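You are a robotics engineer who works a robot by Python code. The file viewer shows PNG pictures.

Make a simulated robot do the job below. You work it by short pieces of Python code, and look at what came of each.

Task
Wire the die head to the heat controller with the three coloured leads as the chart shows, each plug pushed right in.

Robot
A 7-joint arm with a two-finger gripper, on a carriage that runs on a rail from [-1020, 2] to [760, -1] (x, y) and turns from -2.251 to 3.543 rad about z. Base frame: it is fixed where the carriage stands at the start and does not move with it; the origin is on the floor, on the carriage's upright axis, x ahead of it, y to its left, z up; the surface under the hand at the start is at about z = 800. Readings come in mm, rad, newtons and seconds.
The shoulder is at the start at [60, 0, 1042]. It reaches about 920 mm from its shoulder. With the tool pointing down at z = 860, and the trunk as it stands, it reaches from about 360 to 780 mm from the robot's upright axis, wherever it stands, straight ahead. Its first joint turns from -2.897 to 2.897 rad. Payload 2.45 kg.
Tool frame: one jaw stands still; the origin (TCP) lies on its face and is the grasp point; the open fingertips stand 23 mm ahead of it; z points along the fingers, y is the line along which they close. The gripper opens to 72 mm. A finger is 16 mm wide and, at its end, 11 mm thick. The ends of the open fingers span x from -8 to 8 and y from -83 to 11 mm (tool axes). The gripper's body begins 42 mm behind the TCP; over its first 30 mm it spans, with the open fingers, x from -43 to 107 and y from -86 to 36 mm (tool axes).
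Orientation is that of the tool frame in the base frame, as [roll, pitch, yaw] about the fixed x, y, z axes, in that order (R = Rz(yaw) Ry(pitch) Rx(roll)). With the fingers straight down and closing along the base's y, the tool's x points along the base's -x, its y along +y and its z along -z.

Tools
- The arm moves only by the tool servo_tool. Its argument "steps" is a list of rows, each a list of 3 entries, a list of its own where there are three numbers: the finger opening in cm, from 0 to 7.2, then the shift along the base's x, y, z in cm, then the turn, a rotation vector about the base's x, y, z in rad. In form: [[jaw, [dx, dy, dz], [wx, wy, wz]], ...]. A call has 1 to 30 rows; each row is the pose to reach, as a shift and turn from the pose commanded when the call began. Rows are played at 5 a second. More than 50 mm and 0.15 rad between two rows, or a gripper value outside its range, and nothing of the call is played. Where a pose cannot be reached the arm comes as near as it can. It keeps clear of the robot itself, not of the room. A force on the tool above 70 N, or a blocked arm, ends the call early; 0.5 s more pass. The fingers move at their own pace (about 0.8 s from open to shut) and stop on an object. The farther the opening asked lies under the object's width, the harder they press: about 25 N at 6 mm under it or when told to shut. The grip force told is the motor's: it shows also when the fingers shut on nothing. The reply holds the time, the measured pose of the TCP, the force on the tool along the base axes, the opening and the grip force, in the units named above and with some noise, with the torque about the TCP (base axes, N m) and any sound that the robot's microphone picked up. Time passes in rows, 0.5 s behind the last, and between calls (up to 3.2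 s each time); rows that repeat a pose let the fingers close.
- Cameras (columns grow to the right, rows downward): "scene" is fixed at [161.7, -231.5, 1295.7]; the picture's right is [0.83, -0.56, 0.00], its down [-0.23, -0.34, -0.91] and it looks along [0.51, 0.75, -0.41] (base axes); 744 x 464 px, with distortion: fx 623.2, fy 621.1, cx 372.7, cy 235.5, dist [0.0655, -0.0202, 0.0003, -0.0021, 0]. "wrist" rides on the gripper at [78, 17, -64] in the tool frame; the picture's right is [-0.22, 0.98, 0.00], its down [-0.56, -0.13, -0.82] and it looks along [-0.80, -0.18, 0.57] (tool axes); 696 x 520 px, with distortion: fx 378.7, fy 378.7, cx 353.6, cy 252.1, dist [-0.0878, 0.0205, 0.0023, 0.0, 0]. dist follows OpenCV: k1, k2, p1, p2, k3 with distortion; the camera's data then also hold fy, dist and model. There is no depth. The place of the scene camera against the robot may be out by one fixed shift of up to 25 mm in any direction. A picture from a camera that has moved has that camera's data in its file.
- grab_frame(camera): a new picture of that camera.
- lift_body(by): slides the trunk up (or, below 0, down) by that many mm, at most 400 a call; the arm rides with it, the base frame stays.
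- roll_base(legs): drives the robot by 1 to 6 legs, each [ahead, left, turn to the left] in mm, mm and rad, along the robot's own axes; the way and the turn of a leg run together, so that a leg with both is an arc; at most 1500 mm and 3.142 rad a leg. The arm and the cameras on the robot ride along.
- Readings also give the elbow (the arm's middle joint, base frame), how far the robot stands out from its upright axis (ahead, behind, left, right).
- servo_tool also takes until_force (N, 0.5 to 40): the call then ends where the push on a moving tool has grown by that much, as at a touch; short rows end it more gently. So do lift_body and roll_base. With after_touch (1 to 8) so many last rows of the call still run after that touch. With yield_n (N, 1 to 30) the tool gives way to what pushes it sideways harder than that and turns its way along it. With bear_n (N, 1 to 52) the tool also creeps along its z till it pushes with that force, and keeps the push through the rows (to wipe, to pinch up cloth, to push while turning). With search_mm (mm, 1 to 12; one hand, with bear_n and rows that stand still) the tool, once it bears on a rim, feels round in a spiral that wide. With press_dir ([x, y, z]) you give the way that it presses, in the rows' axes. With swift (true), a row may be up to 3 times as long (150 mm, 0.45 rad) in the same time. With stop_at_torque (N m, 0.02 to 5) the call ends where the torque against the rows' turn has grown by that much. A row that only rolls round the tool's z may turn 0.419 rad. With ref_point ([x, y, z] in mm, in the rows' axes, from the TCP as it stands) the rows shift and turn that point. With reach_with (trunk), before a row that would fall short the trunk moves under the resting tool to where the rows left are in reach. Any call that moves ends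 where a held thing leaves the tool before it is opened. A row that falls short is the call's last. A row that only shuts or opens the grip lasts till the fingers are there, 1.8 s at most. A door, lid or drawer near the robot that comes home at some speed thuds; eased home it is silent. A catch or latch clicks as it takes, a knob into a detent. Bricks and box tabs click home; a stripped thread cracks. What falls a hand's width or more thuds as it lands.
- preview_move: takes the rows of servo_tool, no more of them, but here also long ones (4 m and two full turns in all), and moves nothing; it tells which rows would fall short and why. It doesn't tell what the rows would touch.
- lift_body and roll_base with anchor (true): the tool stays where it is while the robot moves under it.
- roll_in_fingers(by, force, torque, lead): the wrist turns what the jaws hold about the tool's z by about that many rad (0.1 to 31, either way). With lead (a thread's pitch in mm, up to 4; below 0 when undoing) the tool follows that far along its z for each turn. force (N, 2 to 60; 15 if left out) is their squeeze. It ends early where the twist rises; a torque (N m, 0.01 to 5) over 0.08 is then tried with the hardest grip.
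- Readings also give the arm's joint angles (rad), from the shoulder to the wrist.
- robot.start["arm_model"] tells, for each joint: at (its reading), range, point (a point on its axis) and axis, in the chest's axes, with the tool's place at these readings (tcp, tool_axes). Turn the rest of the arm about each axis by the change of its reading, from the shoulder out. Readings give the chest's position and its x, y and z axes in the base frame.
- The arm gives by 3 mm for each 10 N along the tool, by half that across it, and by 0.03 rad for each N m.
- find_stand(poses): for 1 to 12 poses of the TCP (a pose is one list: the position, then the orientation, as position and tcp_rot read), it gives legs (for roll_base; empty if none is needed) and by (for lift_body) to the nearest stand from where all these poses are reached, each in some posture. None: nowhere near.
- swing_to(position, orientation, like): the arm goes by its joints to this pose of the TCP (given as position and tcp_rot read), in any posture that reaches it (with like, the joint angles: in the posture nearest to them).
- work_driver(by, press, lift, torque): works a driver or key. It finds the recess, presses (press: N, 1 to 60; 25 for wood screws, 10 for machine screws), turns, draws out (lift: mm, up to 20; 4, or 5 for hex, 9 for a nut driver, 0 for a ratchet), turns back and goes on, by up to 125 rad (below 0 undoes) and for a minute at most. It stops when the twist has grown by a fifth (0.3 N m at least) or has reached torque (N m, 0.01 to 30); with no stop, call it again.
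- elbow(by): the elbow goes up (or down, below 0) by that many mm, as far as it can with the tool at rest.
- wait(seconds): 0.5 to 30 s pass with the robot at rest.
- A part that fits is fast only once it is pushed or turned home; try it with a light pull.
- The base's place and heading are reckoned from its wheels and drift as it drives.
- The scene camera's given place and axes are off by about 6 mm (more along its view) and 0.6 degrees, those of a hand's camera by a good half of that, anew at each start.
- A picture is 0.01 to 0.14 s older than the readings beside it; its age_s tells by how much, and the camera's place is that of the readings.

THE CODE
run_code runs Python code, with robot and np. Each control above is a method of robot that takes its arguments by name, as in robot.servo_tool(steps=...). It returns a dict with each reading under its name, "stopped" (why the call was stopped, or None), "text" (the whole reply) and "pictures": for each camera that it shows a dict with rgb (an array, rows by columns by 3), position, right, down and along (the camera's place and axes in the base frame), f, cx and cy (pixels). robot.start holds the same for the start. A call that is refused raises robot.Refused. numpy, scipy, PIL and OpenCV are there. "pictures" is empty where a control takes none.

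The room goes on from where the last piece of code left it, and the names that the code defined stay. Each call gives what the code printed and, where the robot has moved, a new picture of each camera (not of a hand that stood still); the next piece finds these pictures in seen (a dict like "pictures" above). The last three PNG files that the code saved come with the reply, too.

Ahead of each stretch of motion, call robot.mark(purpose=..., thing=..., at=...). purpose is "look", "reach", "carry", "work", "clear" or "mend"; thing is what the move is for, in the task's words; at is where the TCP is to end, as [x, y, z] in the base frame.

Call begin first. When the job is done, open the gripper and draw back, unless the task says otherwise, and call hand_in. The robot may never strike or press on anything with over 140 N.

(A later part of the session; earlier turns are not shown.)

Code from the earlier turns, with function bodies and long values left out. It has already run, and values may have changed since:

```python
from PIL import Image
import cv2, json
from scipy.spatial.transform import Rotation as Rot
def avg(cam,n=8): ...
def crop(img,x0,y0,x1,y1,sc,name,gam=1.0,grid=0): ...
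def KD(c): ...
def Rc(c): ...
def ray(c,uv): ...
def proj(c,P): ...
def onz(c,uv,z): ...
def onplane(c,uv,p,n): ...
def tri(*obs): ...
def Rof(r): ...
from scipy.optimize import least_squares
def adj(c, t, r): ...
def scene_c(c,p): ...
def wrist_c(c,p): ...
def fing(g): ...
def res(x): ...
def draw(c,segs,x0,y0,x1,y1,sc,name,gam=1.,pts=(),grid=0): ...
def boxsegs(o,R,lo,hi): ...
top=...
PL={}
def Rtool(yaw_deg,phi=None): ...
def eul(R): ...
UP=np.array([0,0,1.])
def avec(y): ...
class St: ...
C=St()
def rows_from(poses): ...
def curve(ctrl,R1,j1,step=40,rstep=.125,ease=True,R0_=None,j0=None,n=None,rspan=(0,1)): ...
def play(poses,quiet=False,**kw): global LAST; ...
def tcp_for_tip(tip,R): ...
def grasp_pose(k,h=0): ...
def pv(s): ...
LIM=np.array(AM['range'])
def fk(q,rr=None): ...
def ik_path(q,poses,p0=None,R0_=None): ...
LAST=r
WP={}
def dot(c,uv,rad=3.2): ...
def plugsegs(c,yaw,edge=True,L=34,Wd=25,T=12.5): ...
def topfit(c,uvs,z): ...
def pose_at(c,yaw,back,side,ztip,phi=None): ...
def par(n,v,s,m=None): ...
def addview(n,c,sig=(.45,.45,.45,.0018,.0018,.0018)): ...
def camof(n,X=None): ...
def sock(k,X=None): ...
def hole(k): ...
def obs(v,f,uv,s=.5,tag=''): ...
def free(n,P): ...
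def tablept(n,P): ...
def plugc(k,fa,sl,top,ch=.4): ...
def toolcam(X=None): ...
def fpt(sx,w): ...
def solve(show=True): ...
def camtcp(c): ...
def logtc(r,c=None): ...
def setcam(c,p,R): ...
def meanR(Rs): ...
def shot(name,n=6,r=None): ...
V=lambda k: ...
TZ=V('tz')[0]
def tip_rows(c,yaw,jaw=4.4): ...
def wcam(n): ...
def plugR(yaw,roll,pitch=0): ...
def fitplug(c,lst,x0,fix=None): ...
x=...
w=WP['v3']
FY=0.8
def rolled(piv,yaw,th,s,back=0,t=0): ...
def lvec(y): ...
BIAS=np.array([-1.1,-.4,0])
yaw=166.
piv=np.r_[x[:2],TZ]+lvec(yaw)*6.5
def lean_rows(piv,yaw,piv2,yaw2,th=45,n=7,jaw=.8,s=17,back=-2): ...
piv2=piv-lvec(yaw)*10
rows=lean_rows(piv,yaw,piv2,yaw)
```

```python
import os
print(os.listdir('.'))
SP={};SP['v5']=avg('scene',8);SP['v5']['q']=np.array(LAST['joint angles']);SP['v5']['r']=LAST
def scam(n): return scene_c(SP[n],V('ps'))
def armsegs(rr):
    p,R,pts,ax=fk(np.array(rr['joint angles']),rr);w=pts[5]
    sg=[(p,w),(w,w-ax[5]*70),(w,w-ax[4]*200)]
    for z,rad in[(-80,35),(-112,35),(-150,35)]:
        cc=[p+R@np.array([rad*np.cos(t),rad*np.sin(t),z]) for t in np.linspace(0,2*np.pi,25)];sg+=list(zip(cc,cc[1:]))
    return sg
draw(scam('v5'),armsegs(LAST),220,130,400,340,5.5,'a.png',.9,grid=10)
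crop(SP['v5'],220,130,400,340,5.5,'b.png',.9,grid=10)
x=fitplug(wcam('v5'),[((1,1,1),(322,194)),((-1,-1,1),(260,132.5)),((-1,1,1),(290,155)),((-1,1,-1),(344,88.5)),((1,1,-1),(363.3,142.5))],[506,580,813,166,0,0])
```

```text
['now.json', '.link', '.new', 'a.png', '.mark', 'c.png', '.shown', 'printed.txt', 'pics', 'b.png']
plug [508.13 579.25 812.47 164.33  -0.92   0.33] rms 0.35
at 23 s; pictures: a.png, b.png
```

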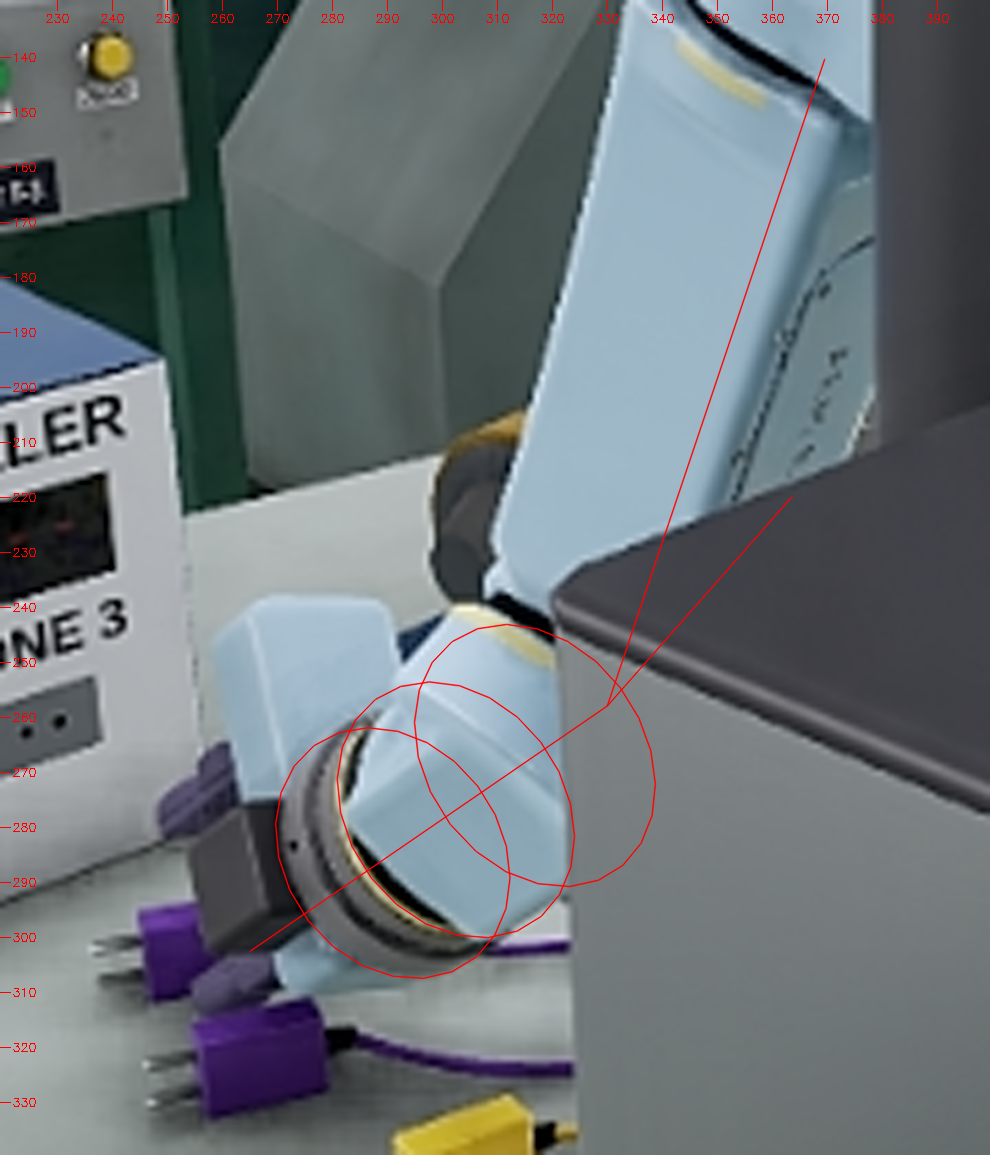

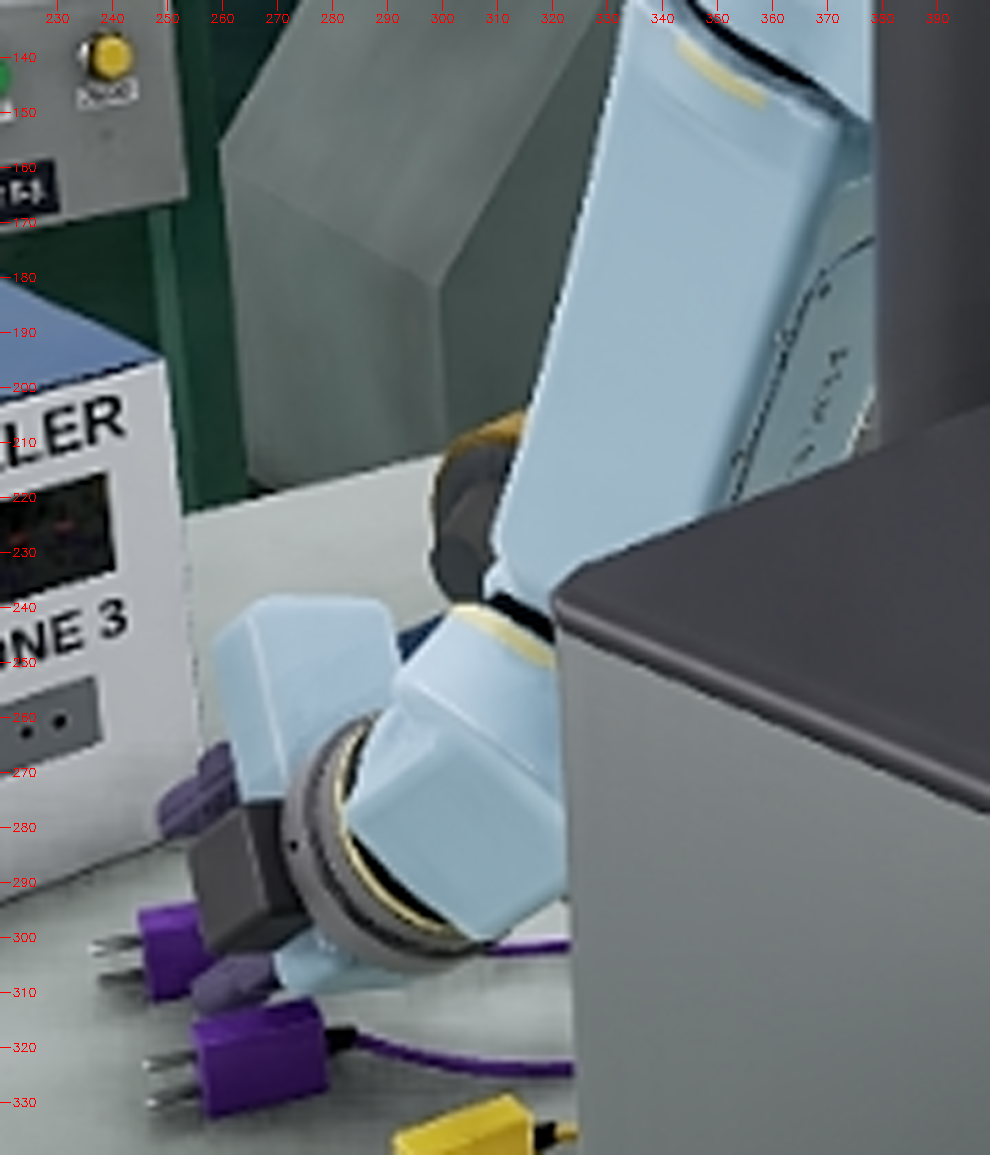

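```python
PHI=np.radians(30)
def level(yaw): return Rot.from_rotvec(-avec(yaw)*np.pi/2).as_matrix()@Rtool(yaw)
def sockpose(k,gap):
    c,y=sock(k);R=level(y);tip=c-avec(y)*(15.7+gap)-lvec(y)*5-UP*7.3
    return tcp_for_tip(tip,R),R
up=(C.p+[0,0,60],C.R,4)
def gp(k,h): return pose_at(*PL[k],-1,8,808+h)+(3.4,)
def P_(k,g,h=0): p,R=sockpose(k,g);return (p+UP*h,R,1.)
plan=[up,gp('g1',45),gp('g1',0),gp('g1',60),P_('a',60,30),P_('a',0),P_('a',60,50),gp('y1',45),gp('y1',0),gp('y1',60),P_('b',60,30),P_('b',0),P_('b',60,50),gp('p1',45),gp('p1',0),gp('p1',60),P_('t',60,30),P_('t',0)]
plan2=[up,gp('p2',45),gp('p2',0),P_('z3',60,30),P_('z3',0),gp('y2',45),gp('y2',0),P_('z2',60,30),P_('z2',0),gp('g2',45),gp('g2',0),P_('z1',60,30),P_('z1',0)]
for pl in(plan[:8],[up]+plan[7:13],[up]+plan[13:],plan2[:5],[up]+plan2[5:9],[up]+plan2[9:]):
    print(pv(pl))
    for s,q in zip(pl,ik_path(np.array(LAST['joint angles']),pl)):
        _,_,pts,ax=fk(q);print('   ',s[0].round(0),q,'elbow',pts[3].round(0),'wrist',pts[5].round(0),'ax5',ax[4],'ax6',ax[5])
```

```text
every row is in reach
    [508. 546. 889.] [-1.68  0.41 -0.1   2.12 -0.25 -0.3  -0.82] elbow [ 586.  199. 1249.] wrist [ 548.  414. 1007.] ax5 [-0.09  0.57 -0.82] ax6 [-0.82 -0.07 -0.57]
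    [456. 351. 873.] [-0.65  0.74  1.39  2.22 -0.58  0.72 -1.16] elbow [ 800.  246. 1187.] wrist [ 544.  374. 1030.] ax5 [-0.79  0.29 -0.54] ax6 [-0.82 -0.57 -0.04]
    [456. 351. 828.] [-0.73  0.78  1.25  2.26 -0.62  0.58 -1.11] elbow [ 791.  270. 1171.] wrist [544. 374. 985.] ax5 [-0.75  0.21 -0.62] ax6 [-0.8  -0.6  -0.04]
    [456. 351. 888.] [-0.62  0.73  1.43  2.2  -0.57  0.76 -1.18] elbow [ 802.  238. 1191.] wrist [ 544.  374. 1045.] ax5 [-0.79  0.32 -0.52] ax6 [-0.83 -0.55 -0.03]
    [887. 566. 877.] [-1.72  0.94 -0.87  2.09  0.78 -1.15 -0.8 ] elbow [ 553.  343. 1110.] wrist [764. 433. 877.] ax5 [ 0.65  0.16 -0.75] ax6 [-0.12  0.79 -0.6 ]
    [869. 624. 847.] [-1.73  1.06 -0.84  1.9   0.88 -1.02 -0.91] elbow [ 539.  364. 1067.] wrist [746. 490. 847.] ax5 [ 0.65  0.28 -0.71] ax6 [-0.16  0.83 -0.53]
    [887. 566. 897.] [-1.73  0.9  -0.89  2.09  0.75 -1.11 -0.84] elbow [ 553.  333. 1126.] wrist [764. 433. 897.] ax5 [ 0.64  0.2  -0.74] ax6 [-0.13  0.8  -0.58]
    [526. 427. 873.] [-0.55  0.73  1.26  2.08 -0.51  0.75 -1.26] elbow [ 823.  230. 1186.] wrist [ 617.  429. 1030.] ax5 [-0.66  0.52 -0.55] ax6 [-0.96 -0.28 -0.02]
every row is in reach
    [508. 546. 889.] [-1.68  0.41 -0.1   2.12 -0.25 -0.3  -0.82] elbow [ 586.  199. 1249.] wrist [ 548.  414. 1007.] ax5 [-0.09  0.57 -0.82] ax6 [-0.82 -0.07 -0.57]
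    [526. 427. 873.] [-0.53  0.77  1.3   2.08 -0.59  0.77 -1.19] elbow [ 834.  234. 1175.] wrist [ 617.  429. 1030.] ax5 [-0.7   0.5  -0.51] ax6 [-0.94 -0.34 -0.03]
    [526. 427. 828.] [-0.59  0.82  1.2   2.12 -0.63  0.65 -1.14] elbow [ 833.  256. 1158.] wrist [617. 429. 985.] ax5 [-0.69  0.43 -0.58] ax6 [-0.93 -0.38 -0.04]
    [526. 427. 888.] [-0.51  0.76  1.34  2.06 -0.58  0.81 -1.2 ] elbow [ 834.  227. 1181.] wrist [ 617.  429. 1045.] ax5 [-0.7   0.53 -0.49] ax6 [-0.95 -0.33 -0.03]
    [811. 543. 877.] [-2.07  1.12 -1.15  2.22  0.77 -0.97 -0.6 ] elbow [ 428.  317. 1053.] wrist [688. 409. 877.] ax5 [ 0.81  0.17 -0.56] ax6 [-0.02  0.7  -0.72]
    [793. 600. 847.] [-2.07  1.24 -1.13  2.02  0.87 -0.8  -0.71] elbow [ 419.  331. 1006.] wrist [670. 466. 847.] ax5 [ 0.81  0.31 -0.5 ] ax6 [-0.07  0.75 -0.66]
    [811. 543. 897.] [-2.09  1.08 -1.18  2.22  0.73 -0.94 -0.63] elbow [ 430.  308. 1071.] wrist [688. 409. 897.] ax5 [ 0.81  0.2  -0.56] ax6 [-0.04  0.71 -0.7 ]
every row is in reach
    [508. 546. 889.] [-1.68  0.41 -0.1   2.12 -0.25 -0.3  -0.82] elbow [ 586.  199. 1249.] wrist [ 548.  414. 1007.] ax5 [-0.09  0.57 -0.82] ax6 [-0.82 -0.07 -0.57]
    [514. 546. 873.] [-0.79  0.83  1.06  1.71 -0.55  0.86 -1.2 ] elbow [ 787.  291. 1152.] wrist [ 604.  532. 1030.] ax5 [-0.6   0.66 -0.45] ax6 [-0.99 -0.16 -0.03]
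    [514. 546. 828.] [-0.81  0.89  1.01  1.75 -0.57  0.76 -1.17] elbow [ 789.  307. 1132.] wrist [604. 532. 985.] ax5 [-0.61  0.6  -0.52] ax6 [-0.98 -0.19 -0.03]
    [514. 546. 888.] [-0.78  0.81  1.08  1.69 -0.55  0.9  -1.21] elbow [ 786.  285. 1158.] wrist [ 604.  532. 1045.] ax5 [-0.6   0.68 -0.42] ax6 [-0.99 -0.15 -0.03]
    [734. 519. 877.] [-2.4   1.48 -1.46  2.3   0.41 -0.62 -0.13] elbow [317. 252. 924.] wrist [611. 385. 877.] ax5 [ 0.94  0.3  -0.14] ax6 [ 0.26  0.44 -0.86]
    [717. 576. 847.] [-2.37  1.58 -1.45  2.1   0.44 -0.43 -0.17] elbow [323. 263. 882.] wrist [593. 443. 847.] ax5 [ 0.89  0.45 -0.1 ] ax6 [ 0.23  0.47 -0.85]
every row is in reach
    [508. 546. 889.] [-1.68  0.41 -0.1   2.12 -0.25 -0.3  -0.82] elbow [ 586.  199. 1249.] wrist [ 548.  414. 1007.] ax5 [-0.09  0.57 -0.82] ax6 [-0.82 -0.07 -0.57]
    [507. 507. 873.] [-0.74  0.77  1.1   1.86 -0.52  0.76 -1.13] elbow [ 791.  270. 1170.] wrist [ 597.  493. 1030.] ax5 [-0.63  0.6  -0.5 ] ax6 [-0.97 -0.22 -0.04]
    [507. 507. 828.] [-0.78  0.83  1.03  1.9  -0.55  0.65 -1.09] elbow [ 791.  289. 1151.] wrist [597. 493. 985.] ax5 [-0.63  0.53 -0.57] ax6 [-0.97 -0.25 -0.05]
    [492. 571. 878.] [-2.66  1.35 -1.29  1.72 -0.83  0.73  0.36] elbow [271. 157. 969.] wrist [347. 460. 878.] ax5 [ 0.34  0.89 -0.3 ] ax6 [ 0.58  0.06 -0.81]
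    [484. 630. 848.] [-2.51  1.41 -1.23  1.47 -0.81  0.83  0.29] elbow [293. 211. 943.] wrist [340. 520. 848.] ax5 [ 0.25  0.91 -0.32] ax6 [ 0.55  0.11 -0.83]
would fall short: row 4 (row 4: the arm would meet the robot's body; short by 9.0 mm and 0.087 rad; another posture of the arm reaches the last pose; with reach_with the robot looks for a place from which the rows are in reach)
    [508. 546. 889.] [-1.68  0.41 -0.1   2.12 -0.25 -0.3  -0.82] elbow [ 586.  199. 1249.] wrist [ 548.  414. 1007.] ax5 [-0.09  0.57 -0.82] ax6 [-0.82 -0.07 -0.57]
    [526. 388. 873.] [-0.46  0.75  1.38  2.2  -0.6   0.72 -1.14] elbow [ 843.  214. 1184.] wrist [ 616.  392. 1030.] ax5 [-0.72  0.45 -0.54] ax6 [-0.92 -0.4  -0.04]
    [526. 388. 828.] [-0.54  0.79  1.25  2.24 -0.64  0.59 -1.09] elbow [ 839.  239. 1168.] wrist [616. 392. 985.] ax5 [-0.7   0.36 -0.61] ax6 [-0.9  -0.44 -0.05]
    [412. 560. 878.] [-2.72  1.37 -1.27  1.55 -0.75  0.96  0.14] elbow [262. 135. 962.] wrist [268. 450. 878.] ax5 [ 0.13  0.95 -0.28] ax6 [ 0.47  0.21 -0.86]
    [404. 620. 848.] [-2.56  1.44 -1.23  1.29 -0.74  1.06  0.08] elbow [282. 195. 931.] wrist [260. 510. 848.] ax5 [ 0.05  0.96 -0.28] ax6 [ 0.44  0.25 -0.86]
would fall short: row 4, 5 (row 4: the arm would meet the robot's body; short by 36.0 mm and 0.279 rad; no clear posture reaches the last pose from here; it does with the tool turned by [-0.157, 0.209, 0.0] rad about the base axes; with reach_with the robot looks for a place from which the rows are in reach)
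    [508. 546. 889.] [-1.68  0.41 -0.1   2.12 -0.25 -0.3  -0.82] elbow [ 586.  199. 1249.] wrist [ 548.  414. 1007.] ax5 [-0.09  0.57 -0.82] ax6 [-0.82 -0.07 -0.57]
    [465. 312. 873.] [-0.56  0.71  1.47  2.34 -0.58  0.64 -1.07] elbow [ 811.  223. 1198.] wrist [ 554.  333. 1030.] ax5 [-0.78  0.24 -0.58] ax6 [-0.79 -0.61 -0.05]
    [465. 312. 828.] [-0.66  0.74  1.3   2.39 -0.62  0.48 -1.01] elbow [ 797.  249. 1186.] wrist [554. 333. 985.] ax5 [-0.73  0.15 -0.66] ax6 [-0.76 -0.65 -0.07]
    [333. 550. 878.] [-2.62  1.2  -0.88  1.32 -1.23  1.42  0.14] elbow [ 285.  160. 1016.] wrist [189. 440. 878.] ax5 [-0.2   0.85 -0.48] ax6 [ 0.47  0.21 -0.86]
    [325. 610. 848.] [-2.47  1.33 -0.86  1.03 -1.2   1.49  0.03] elbow [300. 218. 963.] wrist [181. 499. 848.] ax5 [-0.27  0.87 -0.42] ax6 [ 0.41  0.29 -0.87]
at 23 s; pictures: scene, wrist
```

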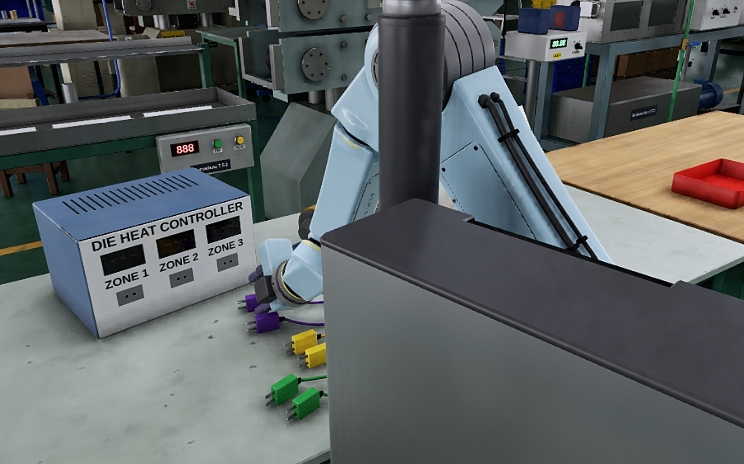

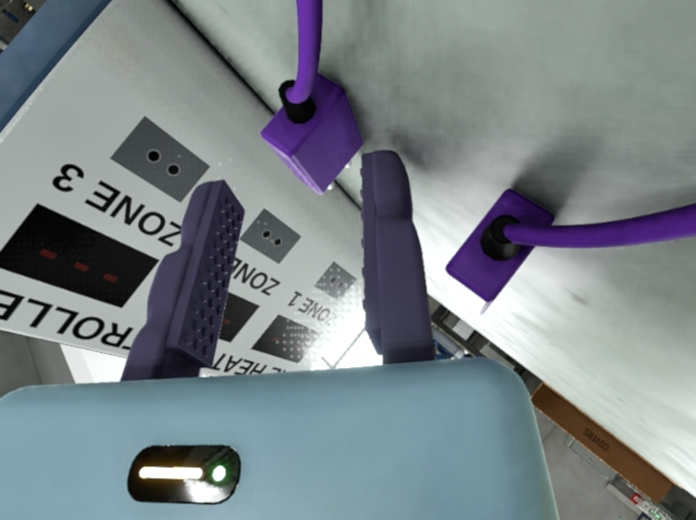

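```python
def fake(x,z,h=0): 
    return {'chest position':[x,0,z],'chest axes':[[np.cos(h),np.sin(h),0],[-np.sin(h),np.cos(h),0],[0,0,1]]}
def ik_sim(q,poses,rr):
    out=[]
    for p,R,_ in poses:
        for it in range(60):
            pp,RR,pts,ax=fk(q,rr)
            e=np.r_[(p-pp)/300,Rot.from_matrix(R@RR.T).as_rotvec()]
            if np.linalg.norm(e)<2e-3:break
            e*=min(1,.08/np.linalg.norm(e))
            J=np.array([np.r_[np.cross(ax[i],pp-pts[i])/300,ax[i]] for i in range(7)]).T
            q=q+J.T@np.linalg.solve(J@J.T+1e-4*np.eye(6),e)
        out.append((q.copy(),pts[3],ax[4],np.linalg.norm(e)))
    return out
def lin(way):
    o=[];tags=[]
    for a,b in zip(way,way[1:]):
        o+=curve([a[0],b[0]],b[1],1,R0_=a[1],j0=1,n=8);tags.append(len(o)-1)
    return o,tags
qn=np.array(LAST['joint angles'])
def cyc(g,k): return [gp(g,45),gp(g,0),gp(g,50),P_(k,60,20),P_(k,0),P_(k,50,60)]
for bx,bz in[(586,893),(400,893),(300,893),(300,980),(220,980)]:
    # go to g1 pregrasp at the present stand, then shift base with tool anchored
    q=ik_path(qn,[up,gp('g1',45)])[-1]
    for u in np.linspace(0,1,8)[1:]:
        q=ik_sim(q,[gp('g1',45)],fake(586+(bx-586)*u,893+(bz-893)*u,.208*(1-u)))[0][0]
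    way=cyc('g1','a')+cyc('y1','b')+cyc('p1','t')
    o,tags=lin(way);res_=ik_sim(q,o,fake(bx,bz))
    print(bx,bz,'min elbow z',min(t[1][2] for t in res_).round(0),'maxerr',max(t[3] for t in res_).round(3))
    for i in(0,3,6,9,12,15): print('   ',res_[tags[i]][0],res_[tags[i]][1].round(0),res_[tags[i]][2])
```

```text
586 893 min elbow z 920.0 maxerr 0.002
    [-0.94  0.81  1.25  2.23 -0.65  0.61 -1.12] [ 793.  265. 1165.] [-0.76  0.23 -0.6 ]
    [-2.    1.15 -0.96  1.86  0.84 -0.91 -0.83] [ 516.  358. 1038.] [ 0.73  0.29 -0.62]
    [-0.83  0.82  1.16  2.09 -0.59  0.66 -1.19] [ 828.  250. 1159.] [-0.67  0.45 -0.59]
    [-2.29  1.3  -1.18  1.98  0.83 -0.72 -0.67] [413. 321. 986.] [ 0.83  0.34 -0.44]
    [-1.13  0.82  0.82  1.71 -0.3   0.74 -1.39] [ 755.  295. 1152.] [-0.5   0.64 -0.59]
    [-2.54  1.48 -1.36  2.06  0.71 -0.46 -0.49] [333. 260. 920.] [ 0.86  0.46 -0.22]
400 893 min elbow z 1093.0 maxerr 0.002
    [-0.41  0.91  1.36  2.24 -0.77  0.94 -1.56] [ 744.  164. 1136.] [-0.66  0.55 -0.51]
    [-1.14  0.97 -0.15  1.59  0.58 -1.13 -1.29] [ 613.  321. 1093.] [ 0.37  0.43 -0.82]
    [-0.42  0.91  1.21  1.99 -0.69  0.99 -1.64] [ 745.  167. 1132.] [-0.47  0.73 -0.5 ]
    [-1.33  0.9  -0.26  1.82  0.74 -1.28 -1.18] [ 549.  328. 1118.] [ 0.34  0.32 -0.88]
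    [-0.77  0.88  0.89  1.63 -0.43  1.   -1.71] [ 677.  249. 1132.] [-0.29  0.8  -0.52]
    [-1.59  0.87 -0.42  2.    0.89 -1.35 -1.06] [ 468.  333. 1128.] [ 0.37  0.23 -0.9 ]
300 893 min elbow z 1057.0 maxerr 0.002
    [-0.22  0.97  1.36  2.13 -0.85  1.17 -1.84] [ 684.  109. 1115.] [-0.51  0.74 -0.45]
    [-0.92  1.06 -0.02  1.32  0.36 -0.95 -1.37] [ 588.  296. 1057.] [ 0.44  0.53 -0.73]
    [-0.29  0.99  1.22  1.84 -0.8   1.22 -1.87] [ 682.  132. 1105.] [-0.29  0.86 -0.42]
    [-1.05  0.95 -0.1   1.62  0.52 -1.17 -1.28] [ 539.  303. 1098.] [ 0.35  0.42 -0.84]
    [-0.6   1.    0.99  1.48 -0.64  1.22 -1.84] [ 632.  226. 1096.] [-0.17  0.9  -0.41]
    [-1.24  0.88 -0.22  1.86  0.67 -1.32 -1.16] [ 476.  315. 1124.] [ 0.32  0.29 -0.9 ]
300 980 min elbow z 1080.0 maxerr 0.002
    [-0.31  1.06  1.14  2.16 -0.92  0.96 -1.78] [ 694.  145. 1163.] [-0.54  0.62 -0.57]
    [-0.87  1.23  0.07  1.25  0.37 -1.07 -1.39] [ 614.  303. 1080.] [ 0.35  0.51 -0.79]
    [-0.34  1.11  1.09  1.87 -0.86  1.05 -1.82] [ 699.  156. 1145.] [-0.34  0.78 -0.53]
    [-0.99  1.12 -0.01  1.56  0.55 -1.32 -1.27] [ 570.  320. 1121.] [ 0.25  0.36 -0.9 ]
    [-0.62  1.13  0.93  1.52 -0.67  1.06 -1.8 ] [ 647.  245. 1134.] [-0.22  0.83 -0.51]
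    [-1.16  1.06 -0.1   1.8   0.74 -1.51 -1.13] [ 512.  340. 1146.] [ 0.2   0.21 -0.96]
220 980 min elbow z 1027.0 maxerr 0.001
    [-0.2   1.1   1.14  2.02 -0.97  1.16 -2.03] [ 636.  106. 1148.] [-0.38  0.76 -0.53]
    [-0.74  1.36  0.16  0.92  0.14 -0.82 -1.46] [ 574.  279. 1027.] [ 0.47  0.61 -0.64]
    [-0.27  1.16  1.09  1.69 -0.92  1.25 -2.04] [ 637.  134. 1125.] [-0.16  0.87 -0.47]
    [-0.83  1.2   0.08  1.34  0.35 -1.14 -1.36] [ 543.  291. 1092.] [ 0.32  0.47 -0.82]
    [-0.55  1.2   0.97  1.33 -0.79  1.27 -1.97] [ 593.  229. 1106.] [-0.06  0.9  -0.43]
    [-0.97  1.1  -0.02  1.64  0.54 -1.38 -1.22] [ 496.  312. 1130.] [ 0.24  0.32 -0.92]
at 23 s; pictures: none, as the robot has not moved
```

```python
# green plug place in the present frame, from the start scene picture with the refined camera
Sx=camof('S');TZ=V('tz')[0]
for k in('g1','g2','y1','y2'):
    print(k,end=' ');PL[k]=topfit(Sx,top[k],TZ+23.6)
p,R,_=gp('g1',48)
path=curve([C.p,C.p+[0,-5,75],p+[20,60,25],p],R,3.4,rspan=(.12,1))
print(len(path),pv(path),[ (t[0]+23*t[1][:,2]).round(0) for t in path[:5]])
robot.mark(purpose="reach",thing="green lead's first plug",at=[float(t) for t in p])
r=play(path);shot('v6');SP['v6']=avg('scene',8);SP['v6']['r']=LAST
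draw(scam('v6'),armsegs(LAST),220,160,400,420,4.5,'a.png',.9,grid=10)
crop(WP['v6'],120,0,600,300,2.8,'b.png',.8,grid=20)
```

```text
g1 [442.06 359.87 824.58] len 33.62 yaw 194.39 w 11.04
g2 [451.52 321.13 824.58] len 33.38 yaw 193.05 w 10.67
y1 [514.65 439.66 824.58] len 32.94 yaw 180.6 w 11.35
y2 [513.72 399.57 824.58] len 33.95 yaw 182.09 w 10.84
11 every row is in reach [array([502., 561., 826.]), array([501., 555., 840.]), array([497., 541., 852.]), array([491., 521., 862.]), array([484., 495., 869.])]
clock: 26.4
position: [452.3, 355.1, 875.2]
tcp_rot: [-3.136, 0.525, 0.258]
wrist_force: [0.2, 0.4, -0.4]
torque: [0.0, -0.03, -0.01]
width: 33.4
grasp_force: 0.1
joint angles: [-0.656, 0.738, 1.382, 2.203, -0.572, 0.724, -1.175]
elbow: [800.0, 250.1, 1186.1]
joints allow a turn about the tool's z of: [5.411, -2.269]
trunk travel left (down, up): [-375.0, 215.0]
robot x, y, heading: [586.5, -1.9, 0.208]
stands out: [401.0, 1802.0, 490.0, 218.0]
chest position: [585.4, -0.9, 891.7]
chest axes: [[0.9793, 0.2027, 0.0], [-0.2027, 0.9793, 0.0], [0.0, 0.0, 1.0]]
stops so far: 1
meas-cmd [-1.91  0.37 -0.72] [0.25 0.15 0.24]
v6 cam [452.96 354.22 873.14] read [452.3, 355.1, 875.2] fk [452.68 354.48 875.28] | mean-cmd [-1.57 -0.13 -1.38] rot [0.26 0.16 0.32]
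at 26 s; pictures: scene, wrist, a.png, b.png
```

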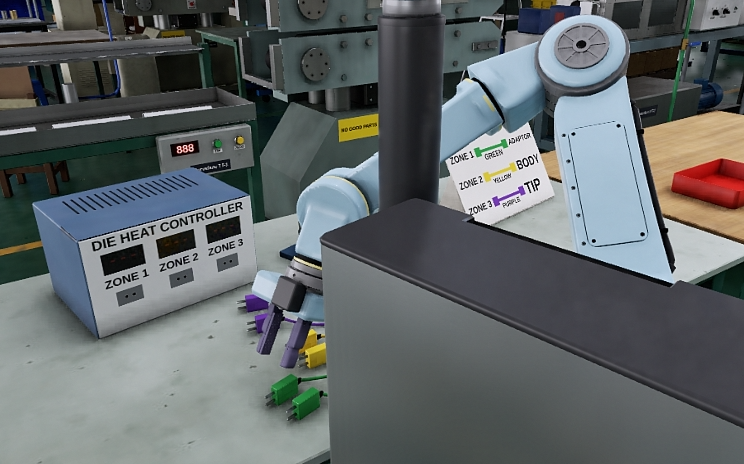

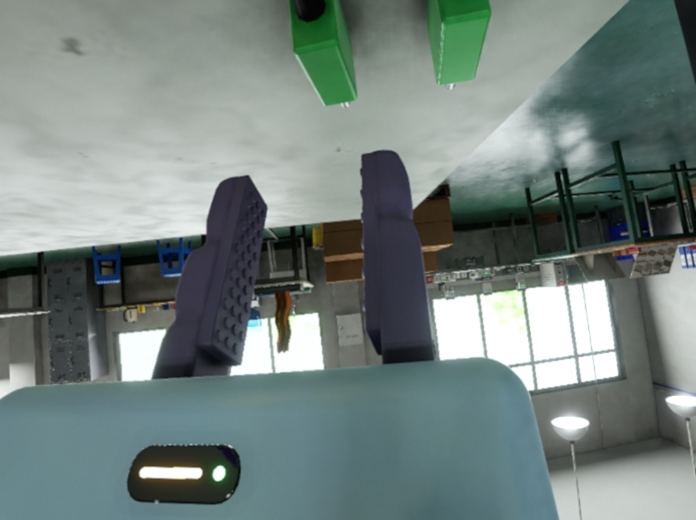

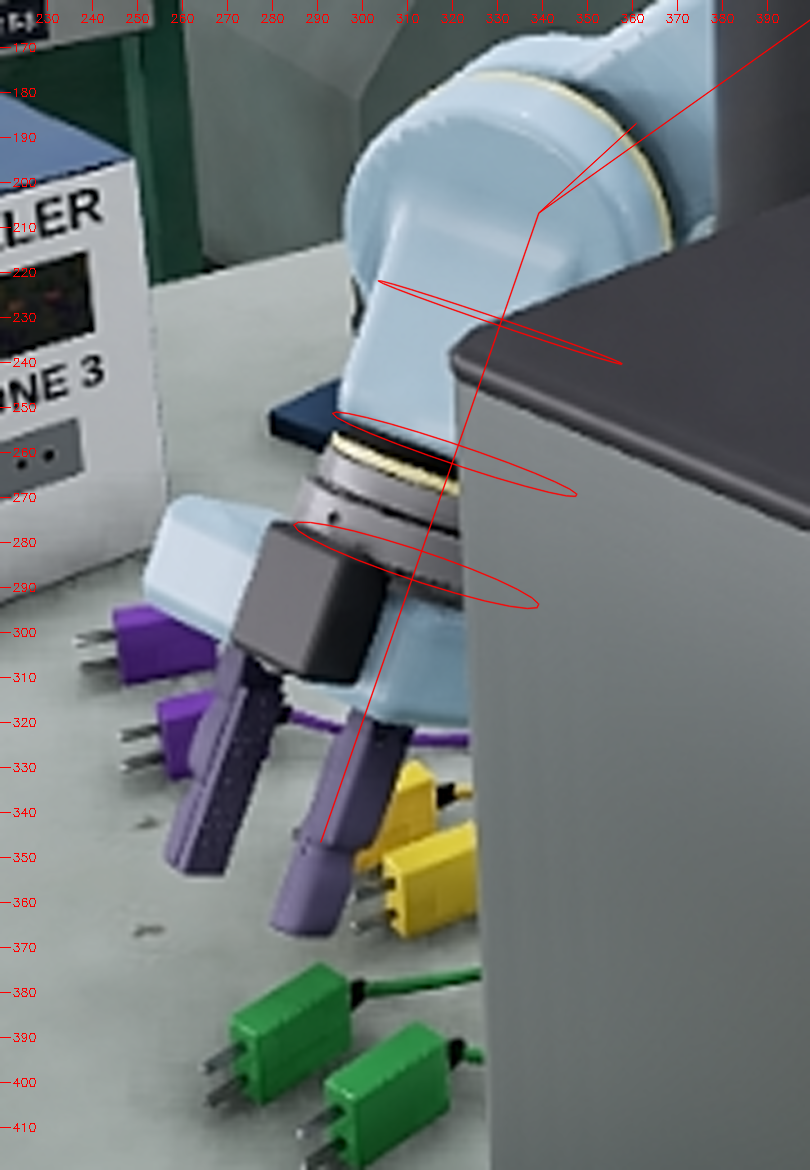

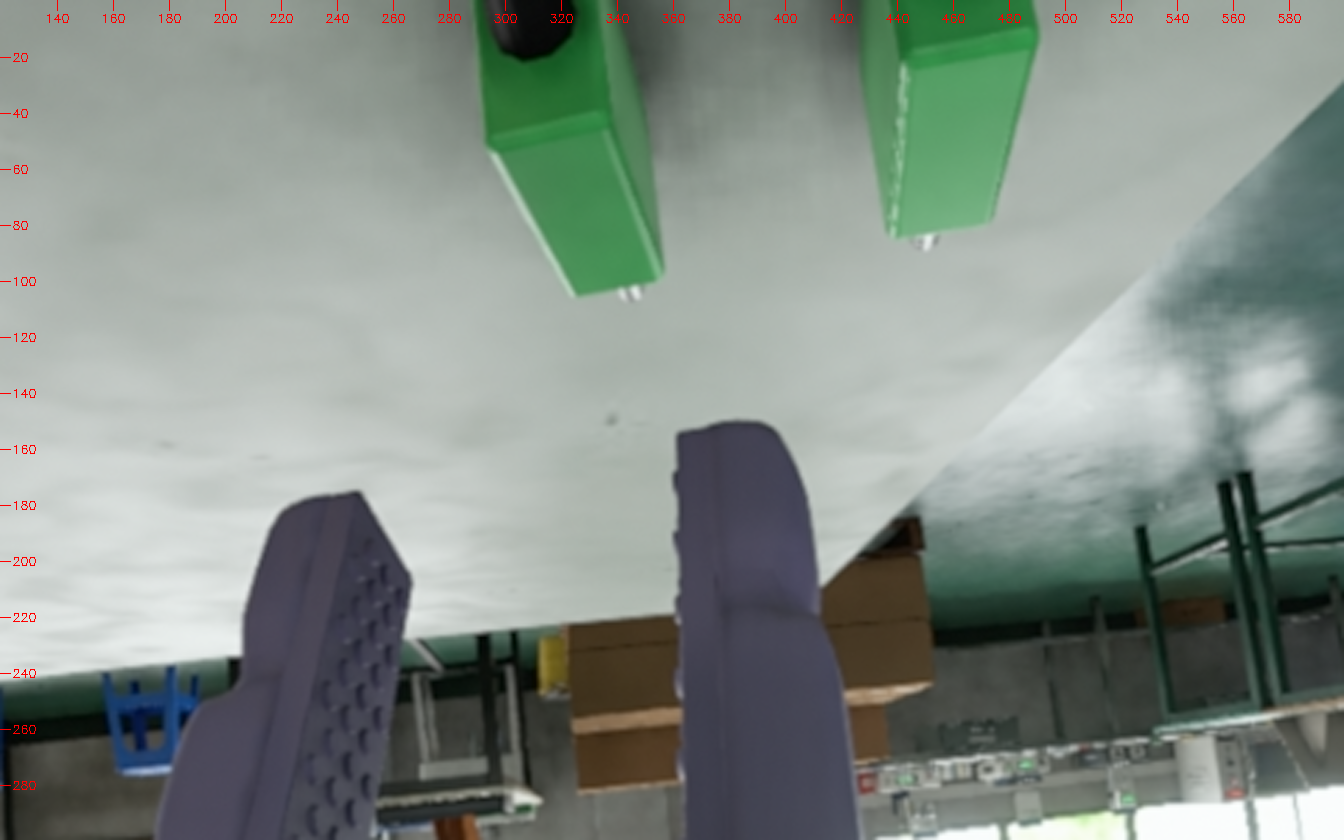

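```python
crop(SP['v6'],280,150,400,280,10,'a.png',1.4,grid=5)
print(sorted(os.listdir('pics'))[:60])
```

```text
['000_scene.json', '000_scene.png', '000_wrist.json', '000_wrist.png', '001_scene.json', '001_scene.png', '001_wrist.json', '001_wrist.png', '002_scene.json', '002_scene.png', '003_scene.json', '003_scene.png', '004_scene.json', '004_scene.png', '005_scene.json', '005_scene.png', '006_scene.json', '006_scene.png', '007_scene.json', '007_scene.png', '008_scene.json', '008_scene.png', '009_scene.json', '009_scene.png', '010_scene.json', '010_scene.png', '011_scene.json', '011_scene.png', '012_scene.json', '012_scene.png', '013_scene.json', '013_scene.png', '014_wrist.json', '014_wrist.png', '015_wrist.json', '015_wrist.png', '016_wrist.json', '016_wrist.png', '017_wrist.json', '017_wrist.png', '018_wrist.json', '018_wrist.png', '019_wrist.json', '019_wrist.png', '020_wrist.json', '020_wrist.png', '021_wrist.json', '021_wrist.png', '022_wrist.json', '022_wrist.png', '023_wrist.json', '023_wrist.png', '024_wrist.json', '024_wrist.png', '025_wrist.json', '025_wrist.png', '027_scene.json', '027_scene.png', '027_wrist.json', '027_wrist.png']
at 26 s; pictures: a.png
```

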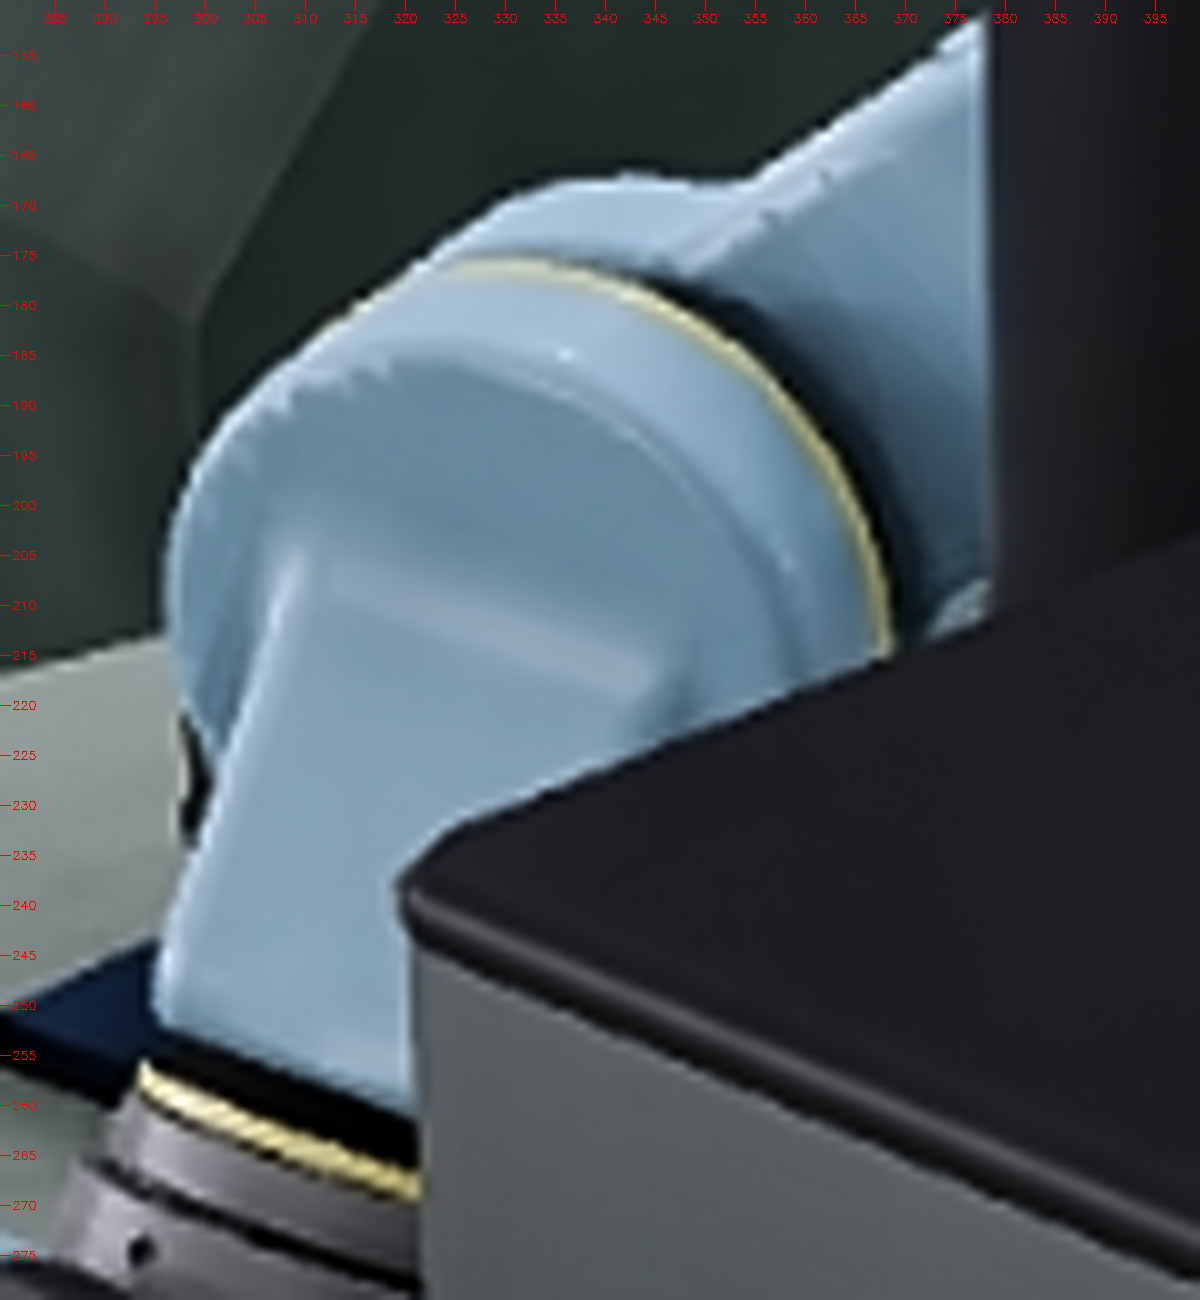

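```python
def circ(w,axv,d,rad,n=72):
    u=np.cross(axv,UP);u/=np.linalg.norm(u);v=np.cross(axv,u)
    t=np.linspace(0,2*np.pi,n+1);return w+axv*d+rad*(np.outer(np.cos(t),u)+np.outer(np.sin(t),v))
c6=scam('v6');_,_,pts,ax=fk(np.array(LAST['joint angles']),LAST);w=pts[5];print(w,ax[5],ax[4])
ring=np.array([(324,176.3),(331,176.2),(340,178),(349,182.5),(356,188.5),(362,196.5),(366,205),(368,214)])
cap=np.array([(296.2,210),(297.3,201),(301,193.5),(307,187.3),(298,220),(301,226),(322,184.5),(335,187.5),(345,193.5),(353,202),(358,211),(360,218)])
back=np.array([(328,170.7),(335,167.8),(343,167),(350,167.7)])
def dist(c,P,uv):
    q=proj(c,P);return np.min(np.linalg.norm(q[None]-uv[:,None],axis=2),1)
def rs(x):
    return np.r_[dist(c6,circ(w,ax[5],x[0],x[1],720),ring-x[5:7]),dist(c6,circ(w,ax[5],x[2],x[3],720),cap-x[5:7]),dist(c6,circ(w,ax[5],x[4],x[3],720),back-x[5:7]),x[5:7]*.2]
s=least_squares(rs,[3,43,28,42,-25,0,0],diff_step=1e-2,x_scale=1);print(s.x,np.abs(s.fun).max())
DR=s.x
def drum(rr):
    _,_,pts,ax=fk(np.array(rr['joint angles']),rr);sg=[]
    for d,rad in[(DR[0],DR[1]),(DR[2],DR[3]),(DR[4],DR[3])]:
        cc=circ(pts[5],ax[5],d,rad,36);sg+=list(zip(cc,cc[1:]))
    return sg
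draw(c6,drum(LAST),280,150,400,280,8,'a.png',1.2)
draw(scam('v5'),drum(SP['v5']['r']),260,200,380,320,8,'b.png',1.2)
# earlier scene pictures of this session
fs=sorted(f for f in os.listdir('pics') if f.endswith('scene.png'));ims=[];prev=None
for f in fs:
    im=np.array(Image.open('pics/'+f).convert('RGB')).astype(float)
    if prev is None or (np.abs(cv2.blur(im-prev,(7,7))).max(2)>40).mean()>.002: ims.append((f,im));prev=im
print([f for f,_ in ims])
```

```text
[ 541.    376.87 1032.37] [-0.83 -0.56 -0.03] [-0.79  0.3  -0.54]
[ 11.95  42.59  33.54  41.02 -27.19  -0.32  -0.98] 0.7715103843359725
['000_scene.png', '029_scene.png', '031_scene.png', '059_scene.png', '076_scene.png', '094_scene.png', '105_scene.png', '113_scene.png', '122_scene.png', '146_scene.png']
at 26 s; pictures: a.png, b.png
```

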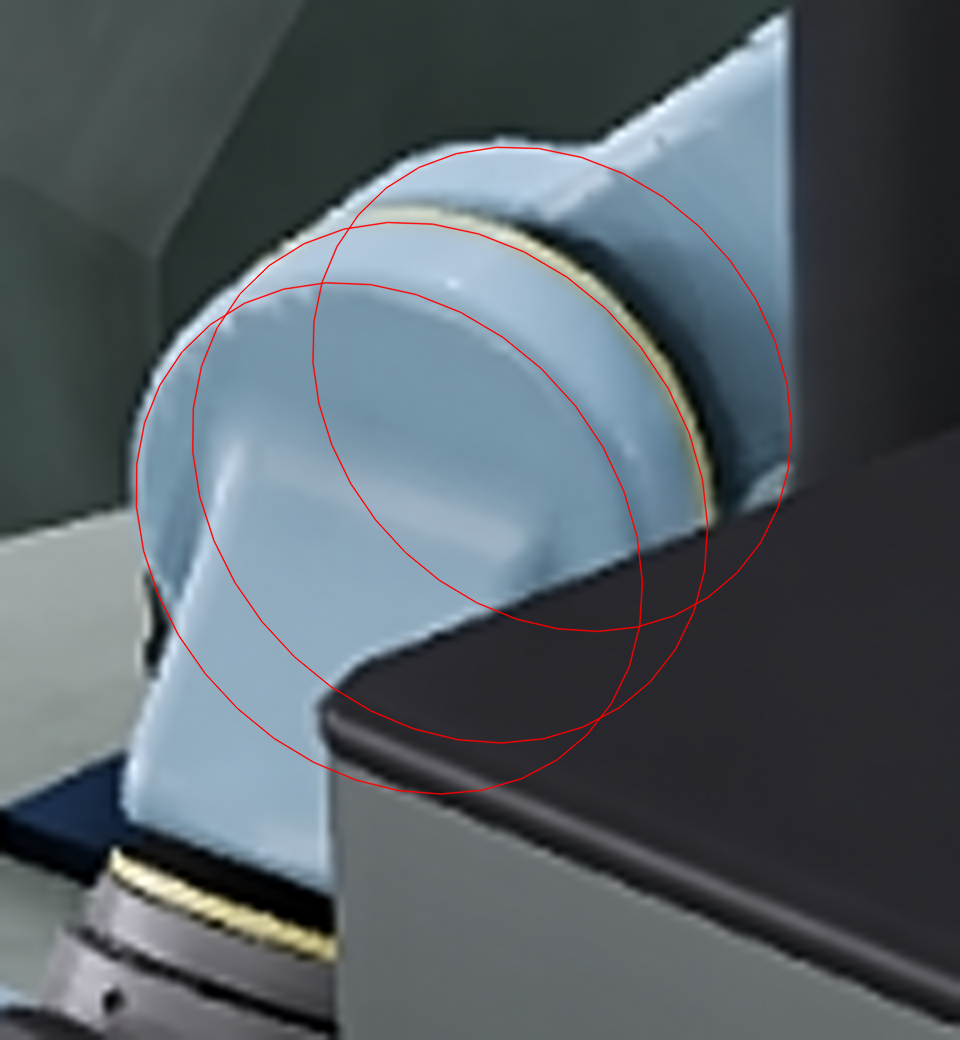

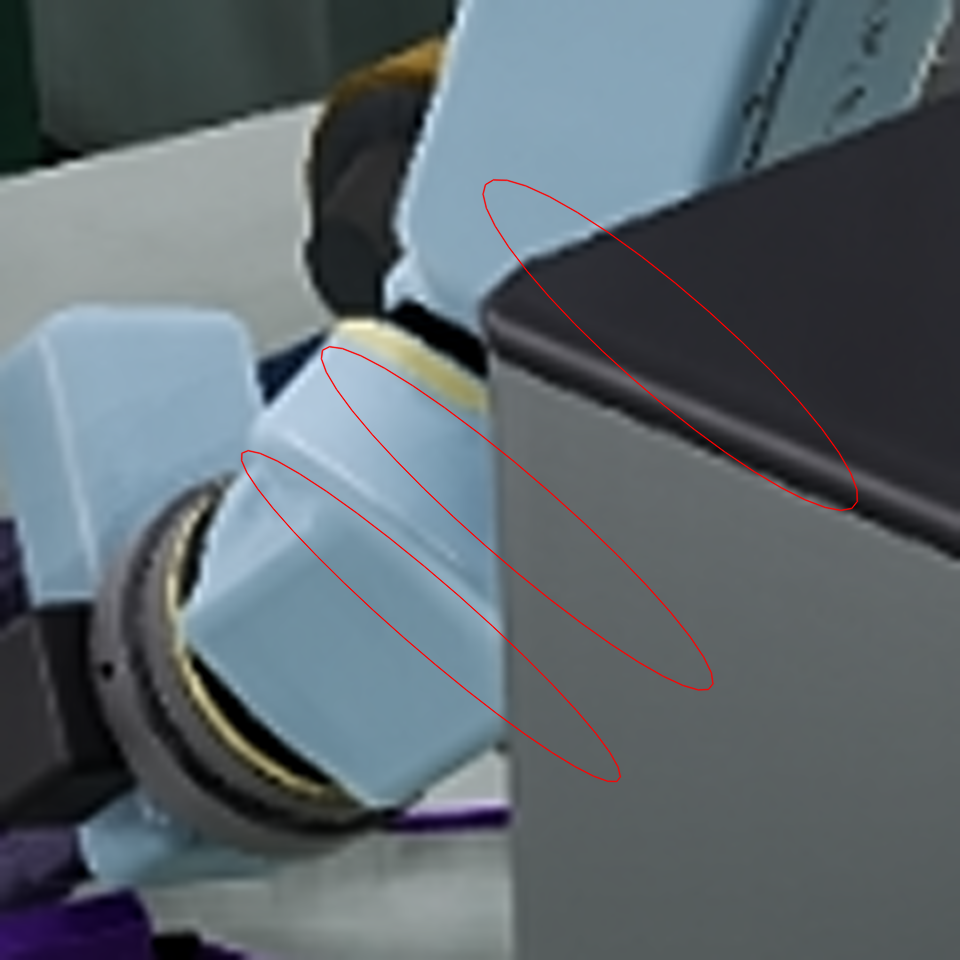

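```python
def onedge(x): return np.array([(x[2]-TZ-12)*1.0,x[4]*1.,x[5]*1.])
xg=fitplug(wcam('v6'),[((1,1,1),(357,97.5)),((1,-1,1),(325,105.7)),((-1,-1,1),(292.5,52)),((-1,1,1),(337.5,41.5))],[442,360,813,194,0,0],onedge)
xg2=fitplug(wcam('v6'),[((1,1,1),(474.5,78.5)),((1,-1,1),(436.5,84.5)),((-1,-1,1),(440.5,21)),((-1,1,1),(490.5,11.5))],[452,321,813,194,0,0],onedge)
def drumlow(q,rr=None):
    _,_,pts,ax=fk(q,rr);s=-ax[5][2];return pts[5][2]-(42.5*np.sqrt(1-s*s)+(29*s if s>0 else -26*s)),s
def ik_posture(p,R,q0,rr=None,s_t=0.):
    rr=rr or LAST
    def rs(q):
        pp,RR,pts,ax=fk(q,rr)
        e=[*(p-pp),*(300*Rot.from_matrix(R@RR.T).as_rotvec())]
        if s_t is None:
            d=pts[5]-pts[1];n=np.cross(d,UP);e.append((pts[3]-pts[1])@n/np.linalg.norm(n)*.1)
        else: e.append((-ax[5][2]-s_t)*50)
        return e
    s=least_squares(rs,np.clip(q0,LIM[:,0]+.02,LIM[:,1]-.02),bounds=(LIM[:,0]+.01,LIM[:,1]-.01));return s.x,s.cost
ROLL=87.5;NOSE=1.
def level(yaw): return Rot.from_rotvec(lvec(yaw)*np.radians(NOSE)).as_matrix()@Rot.from_rotvec(-avec(yaw)*np.radians(ROLL)).as_matrix()@Rtool(yaw)
for k in('a','b','t'):
    p,R=sockpose(k,0);q,c=ik_posture(p,R,np.array([-1.1,.6,0,2,.9,-1.5,-.9]));_,_,pts,ax=fk(q)
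    print(k,q,round(c,3),'elbow',pts[3],'wrist',pts[5],'ax5',ax[4],'low',drumlow(q)[0]-TZ)
p,R,_=P_('a',65,35);qa,c=ik_posture(p,R,np.array([-1.1,.6,0,2,.9,-1.5,-.9]));print(qa,c)
qs=np.array(LAST['joint angles'])
for u in np.linspace(0,1,11):
    pp,RR,pts,ax=fk(qs+(qa-qs)*u);print(round(u,1),pp+23*RR[:,2],'cam',pp+RR@[90,20,-58],'wrist',pts[5],'elbow',pts[3],'a',RR@[-.866,0,.5])
```

```text
plug [445.65 359.07 812.97 194.35  -0.48   0.37] rms 0.59
plug [455.98 320.98 813.57 194.33   0.09   0.32] rms 0.41
a [-0.83  0.88  0.45  1.9   0.98 -1.59 -1.59] 0.0 elbow [ 800.78  308.6  1122.53] wrist [746.16 490.36 856.94] ax5 [-0.21  0.46 -0.86] low 13.456994463466117
b [-0.75  0.97  0.77  2.02  1.18 -1.97 -1.59] 0.0 elbow [ 823.48  312.29 1100.13] wrist [669.86 466.63 856.94] ax5 [-0.51  0.37 -0.78] low 13.456994463466117
t [-0.61  1.47  1.39  2.1   1.45 -2.85 -1.59] 0.085 elbow [893.45 332.23 924.19] wrist [593.82 443.   856.99] ax5 [-0.95  0.23 -0.21] low 13.363715300310787
[-0.62  0.78  0.61  2.1   0.95 -1.66 -1.59] 4.2983778525521497e-26
0.0 [441.49 351.65 855.39] cam [561.22 362.15 880.21] wrist [ 541.    376.87 1032.37] elbow [ 797.34  246.82 1187.1 ] a [-0.97 -0.25  0.  ]
0.1 [434.6  392.39 854.41] cam [556.93 387.03 862.78] wrist [ 558.87  390.14 1016.94] elbow [ 800.94  248.42 1183.92] a [-0.98 -0.14  0.12]
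0.2 [441.22 439.99 854.3 ] cam [561.6  416.69 848.93] wrist [ 578.08  401.77 1001.52] elbow [ 804.66  249.8  1180.76] a [-0.98 -0.02  0.21]
0.3 [463.72 490.44 853.98] cam [578.03 448.73 837.96] wrist [598.51 411.68 986.24] elbow [ 808.51  250.95 1177.63] a [-0.96  0.12  0.27]
0.4 [502.75 538.72 853.04] cam [607.57 479.37 829.51] wrist [620.05 419.79 971.19] elbow [ 812.46  251.88 1174.53] a [-0.92  0.25  0.3 ]
0.5 [557.01 579.63 851.84] cam [649.72 504.26 823.79] wrist [642.59 426.04 956.49] elbow [ 816.5   252.58 1171.49] a [-0.87  0.39  0.3 ]
0.6 [623.21 608.67 851.4 ] cam [701.92 519.36 821.53] wrist [665.99 430.39 942.24] elbow [ 820.61  253.04 1168.51] a [-0.8   0.52  0.28]
0.7 [696.57 622.88 853.1 ] cam [759.87 521.9  823.8 ] wrist [690.12 432.8  928.56] elbow [ 824.78  253.27 1165.6 ] a [-0.72  0.65  0.23]
0.8 [771.44 621.37 858.32] cam [818.19 511.08 831.64] wrist [714.83 433.26 915.55] elbow [ 829.    253.26 1162.78] a [-0.61  0.78  0.16]
0.9 [842.21 605.46 868.02] cam [871.34 488.35 845.65] wrist [740.   431.75 903.31] elbow [ 833.24  253.03 1160.05] a [-0.47  0.88  0.08]
1.0 [904.17 578.41 882.44] cam [914.61 457.29 865.62] wrist [765.46 428.29 891.94] elbow [ 837.5   252.56 1157.43] a [-0.3   0.95 -0.02]
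at 26 s; pictures: none, as the robot has not moved
```

```python
def grasp_rows(x,bias,h0=None):
    yaw=x[3];piv=np.r_[x[:2],TZ]+lvec(yaw)*6.5
    def P(s,t,j):
        R=Rtool(yaw);tip=piv+UP*s+avec(yaw)*1+lvec(yaw)*(t-FY);return (tcp_for_tip(tip,R)-bias,R,j)
    return [P(38,2.5,3.0),P(22,2,2.8),P(11,1.2,2.4),P(7,.5,2.0),P(7,.3,1.6),P(7,.3,.5)]
bias=WP['v6']['tcp']-C.p
rows=grasp_rows(xg,bias)
robot.mark(purpose="reach",thing="green lead's first plug",at=[float(t) for t in rows[-1][0]])
r=play(rows);shot('g1h');crop(WP['g1h'],240,90,460,290,5,'a.png',.7,grid=10)
```

```text
clock: 28.2
position: [458.1, 355.3, 827.9]
tcp_rot: [-3.139, 0.528, 0.252]
wrist_force: [0.4, 0.8, 0.4]
torque: [-0.01, -0.02, 0.0]
width: 12.1
grasp_force: 15.3
joint angles: [-0.721, 0.787, 1.25, 2.251, -0.616, 0.59, -1.131]
elbow: [793.6, 271.0, 1170.4]
joints allow a turn about the tool's z of: [5.585, -2.269]
trunk travel left (down, up): [-375.0, 215.0]
robot x, y, heading: [586.5, -1.9, 0.208]
stands out: [401.0, 1802.0, 490.0, 218.0]
chest position: [585.3, -0.8, 891.7]
chest axes: [[0.9792, 0.2027, 0.0], [-0.2027, 0.9792, 0.0], [0.0, 0.0, 1.0]]
stops so far: 1
meas-cmd [-0.78 -0.69 -1.38] [0.06 0.28 0.02]
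g1h cam [458.34 355.46 827.14] read [458.1, 355.3, 827.9] fk [458.09 355.47 828.15] | mean-cmd [-0.7  -0.58 -1.55] rot [0.06 0.33 0.02]
at 28 s; pictures: scene, wrist, a.png
```

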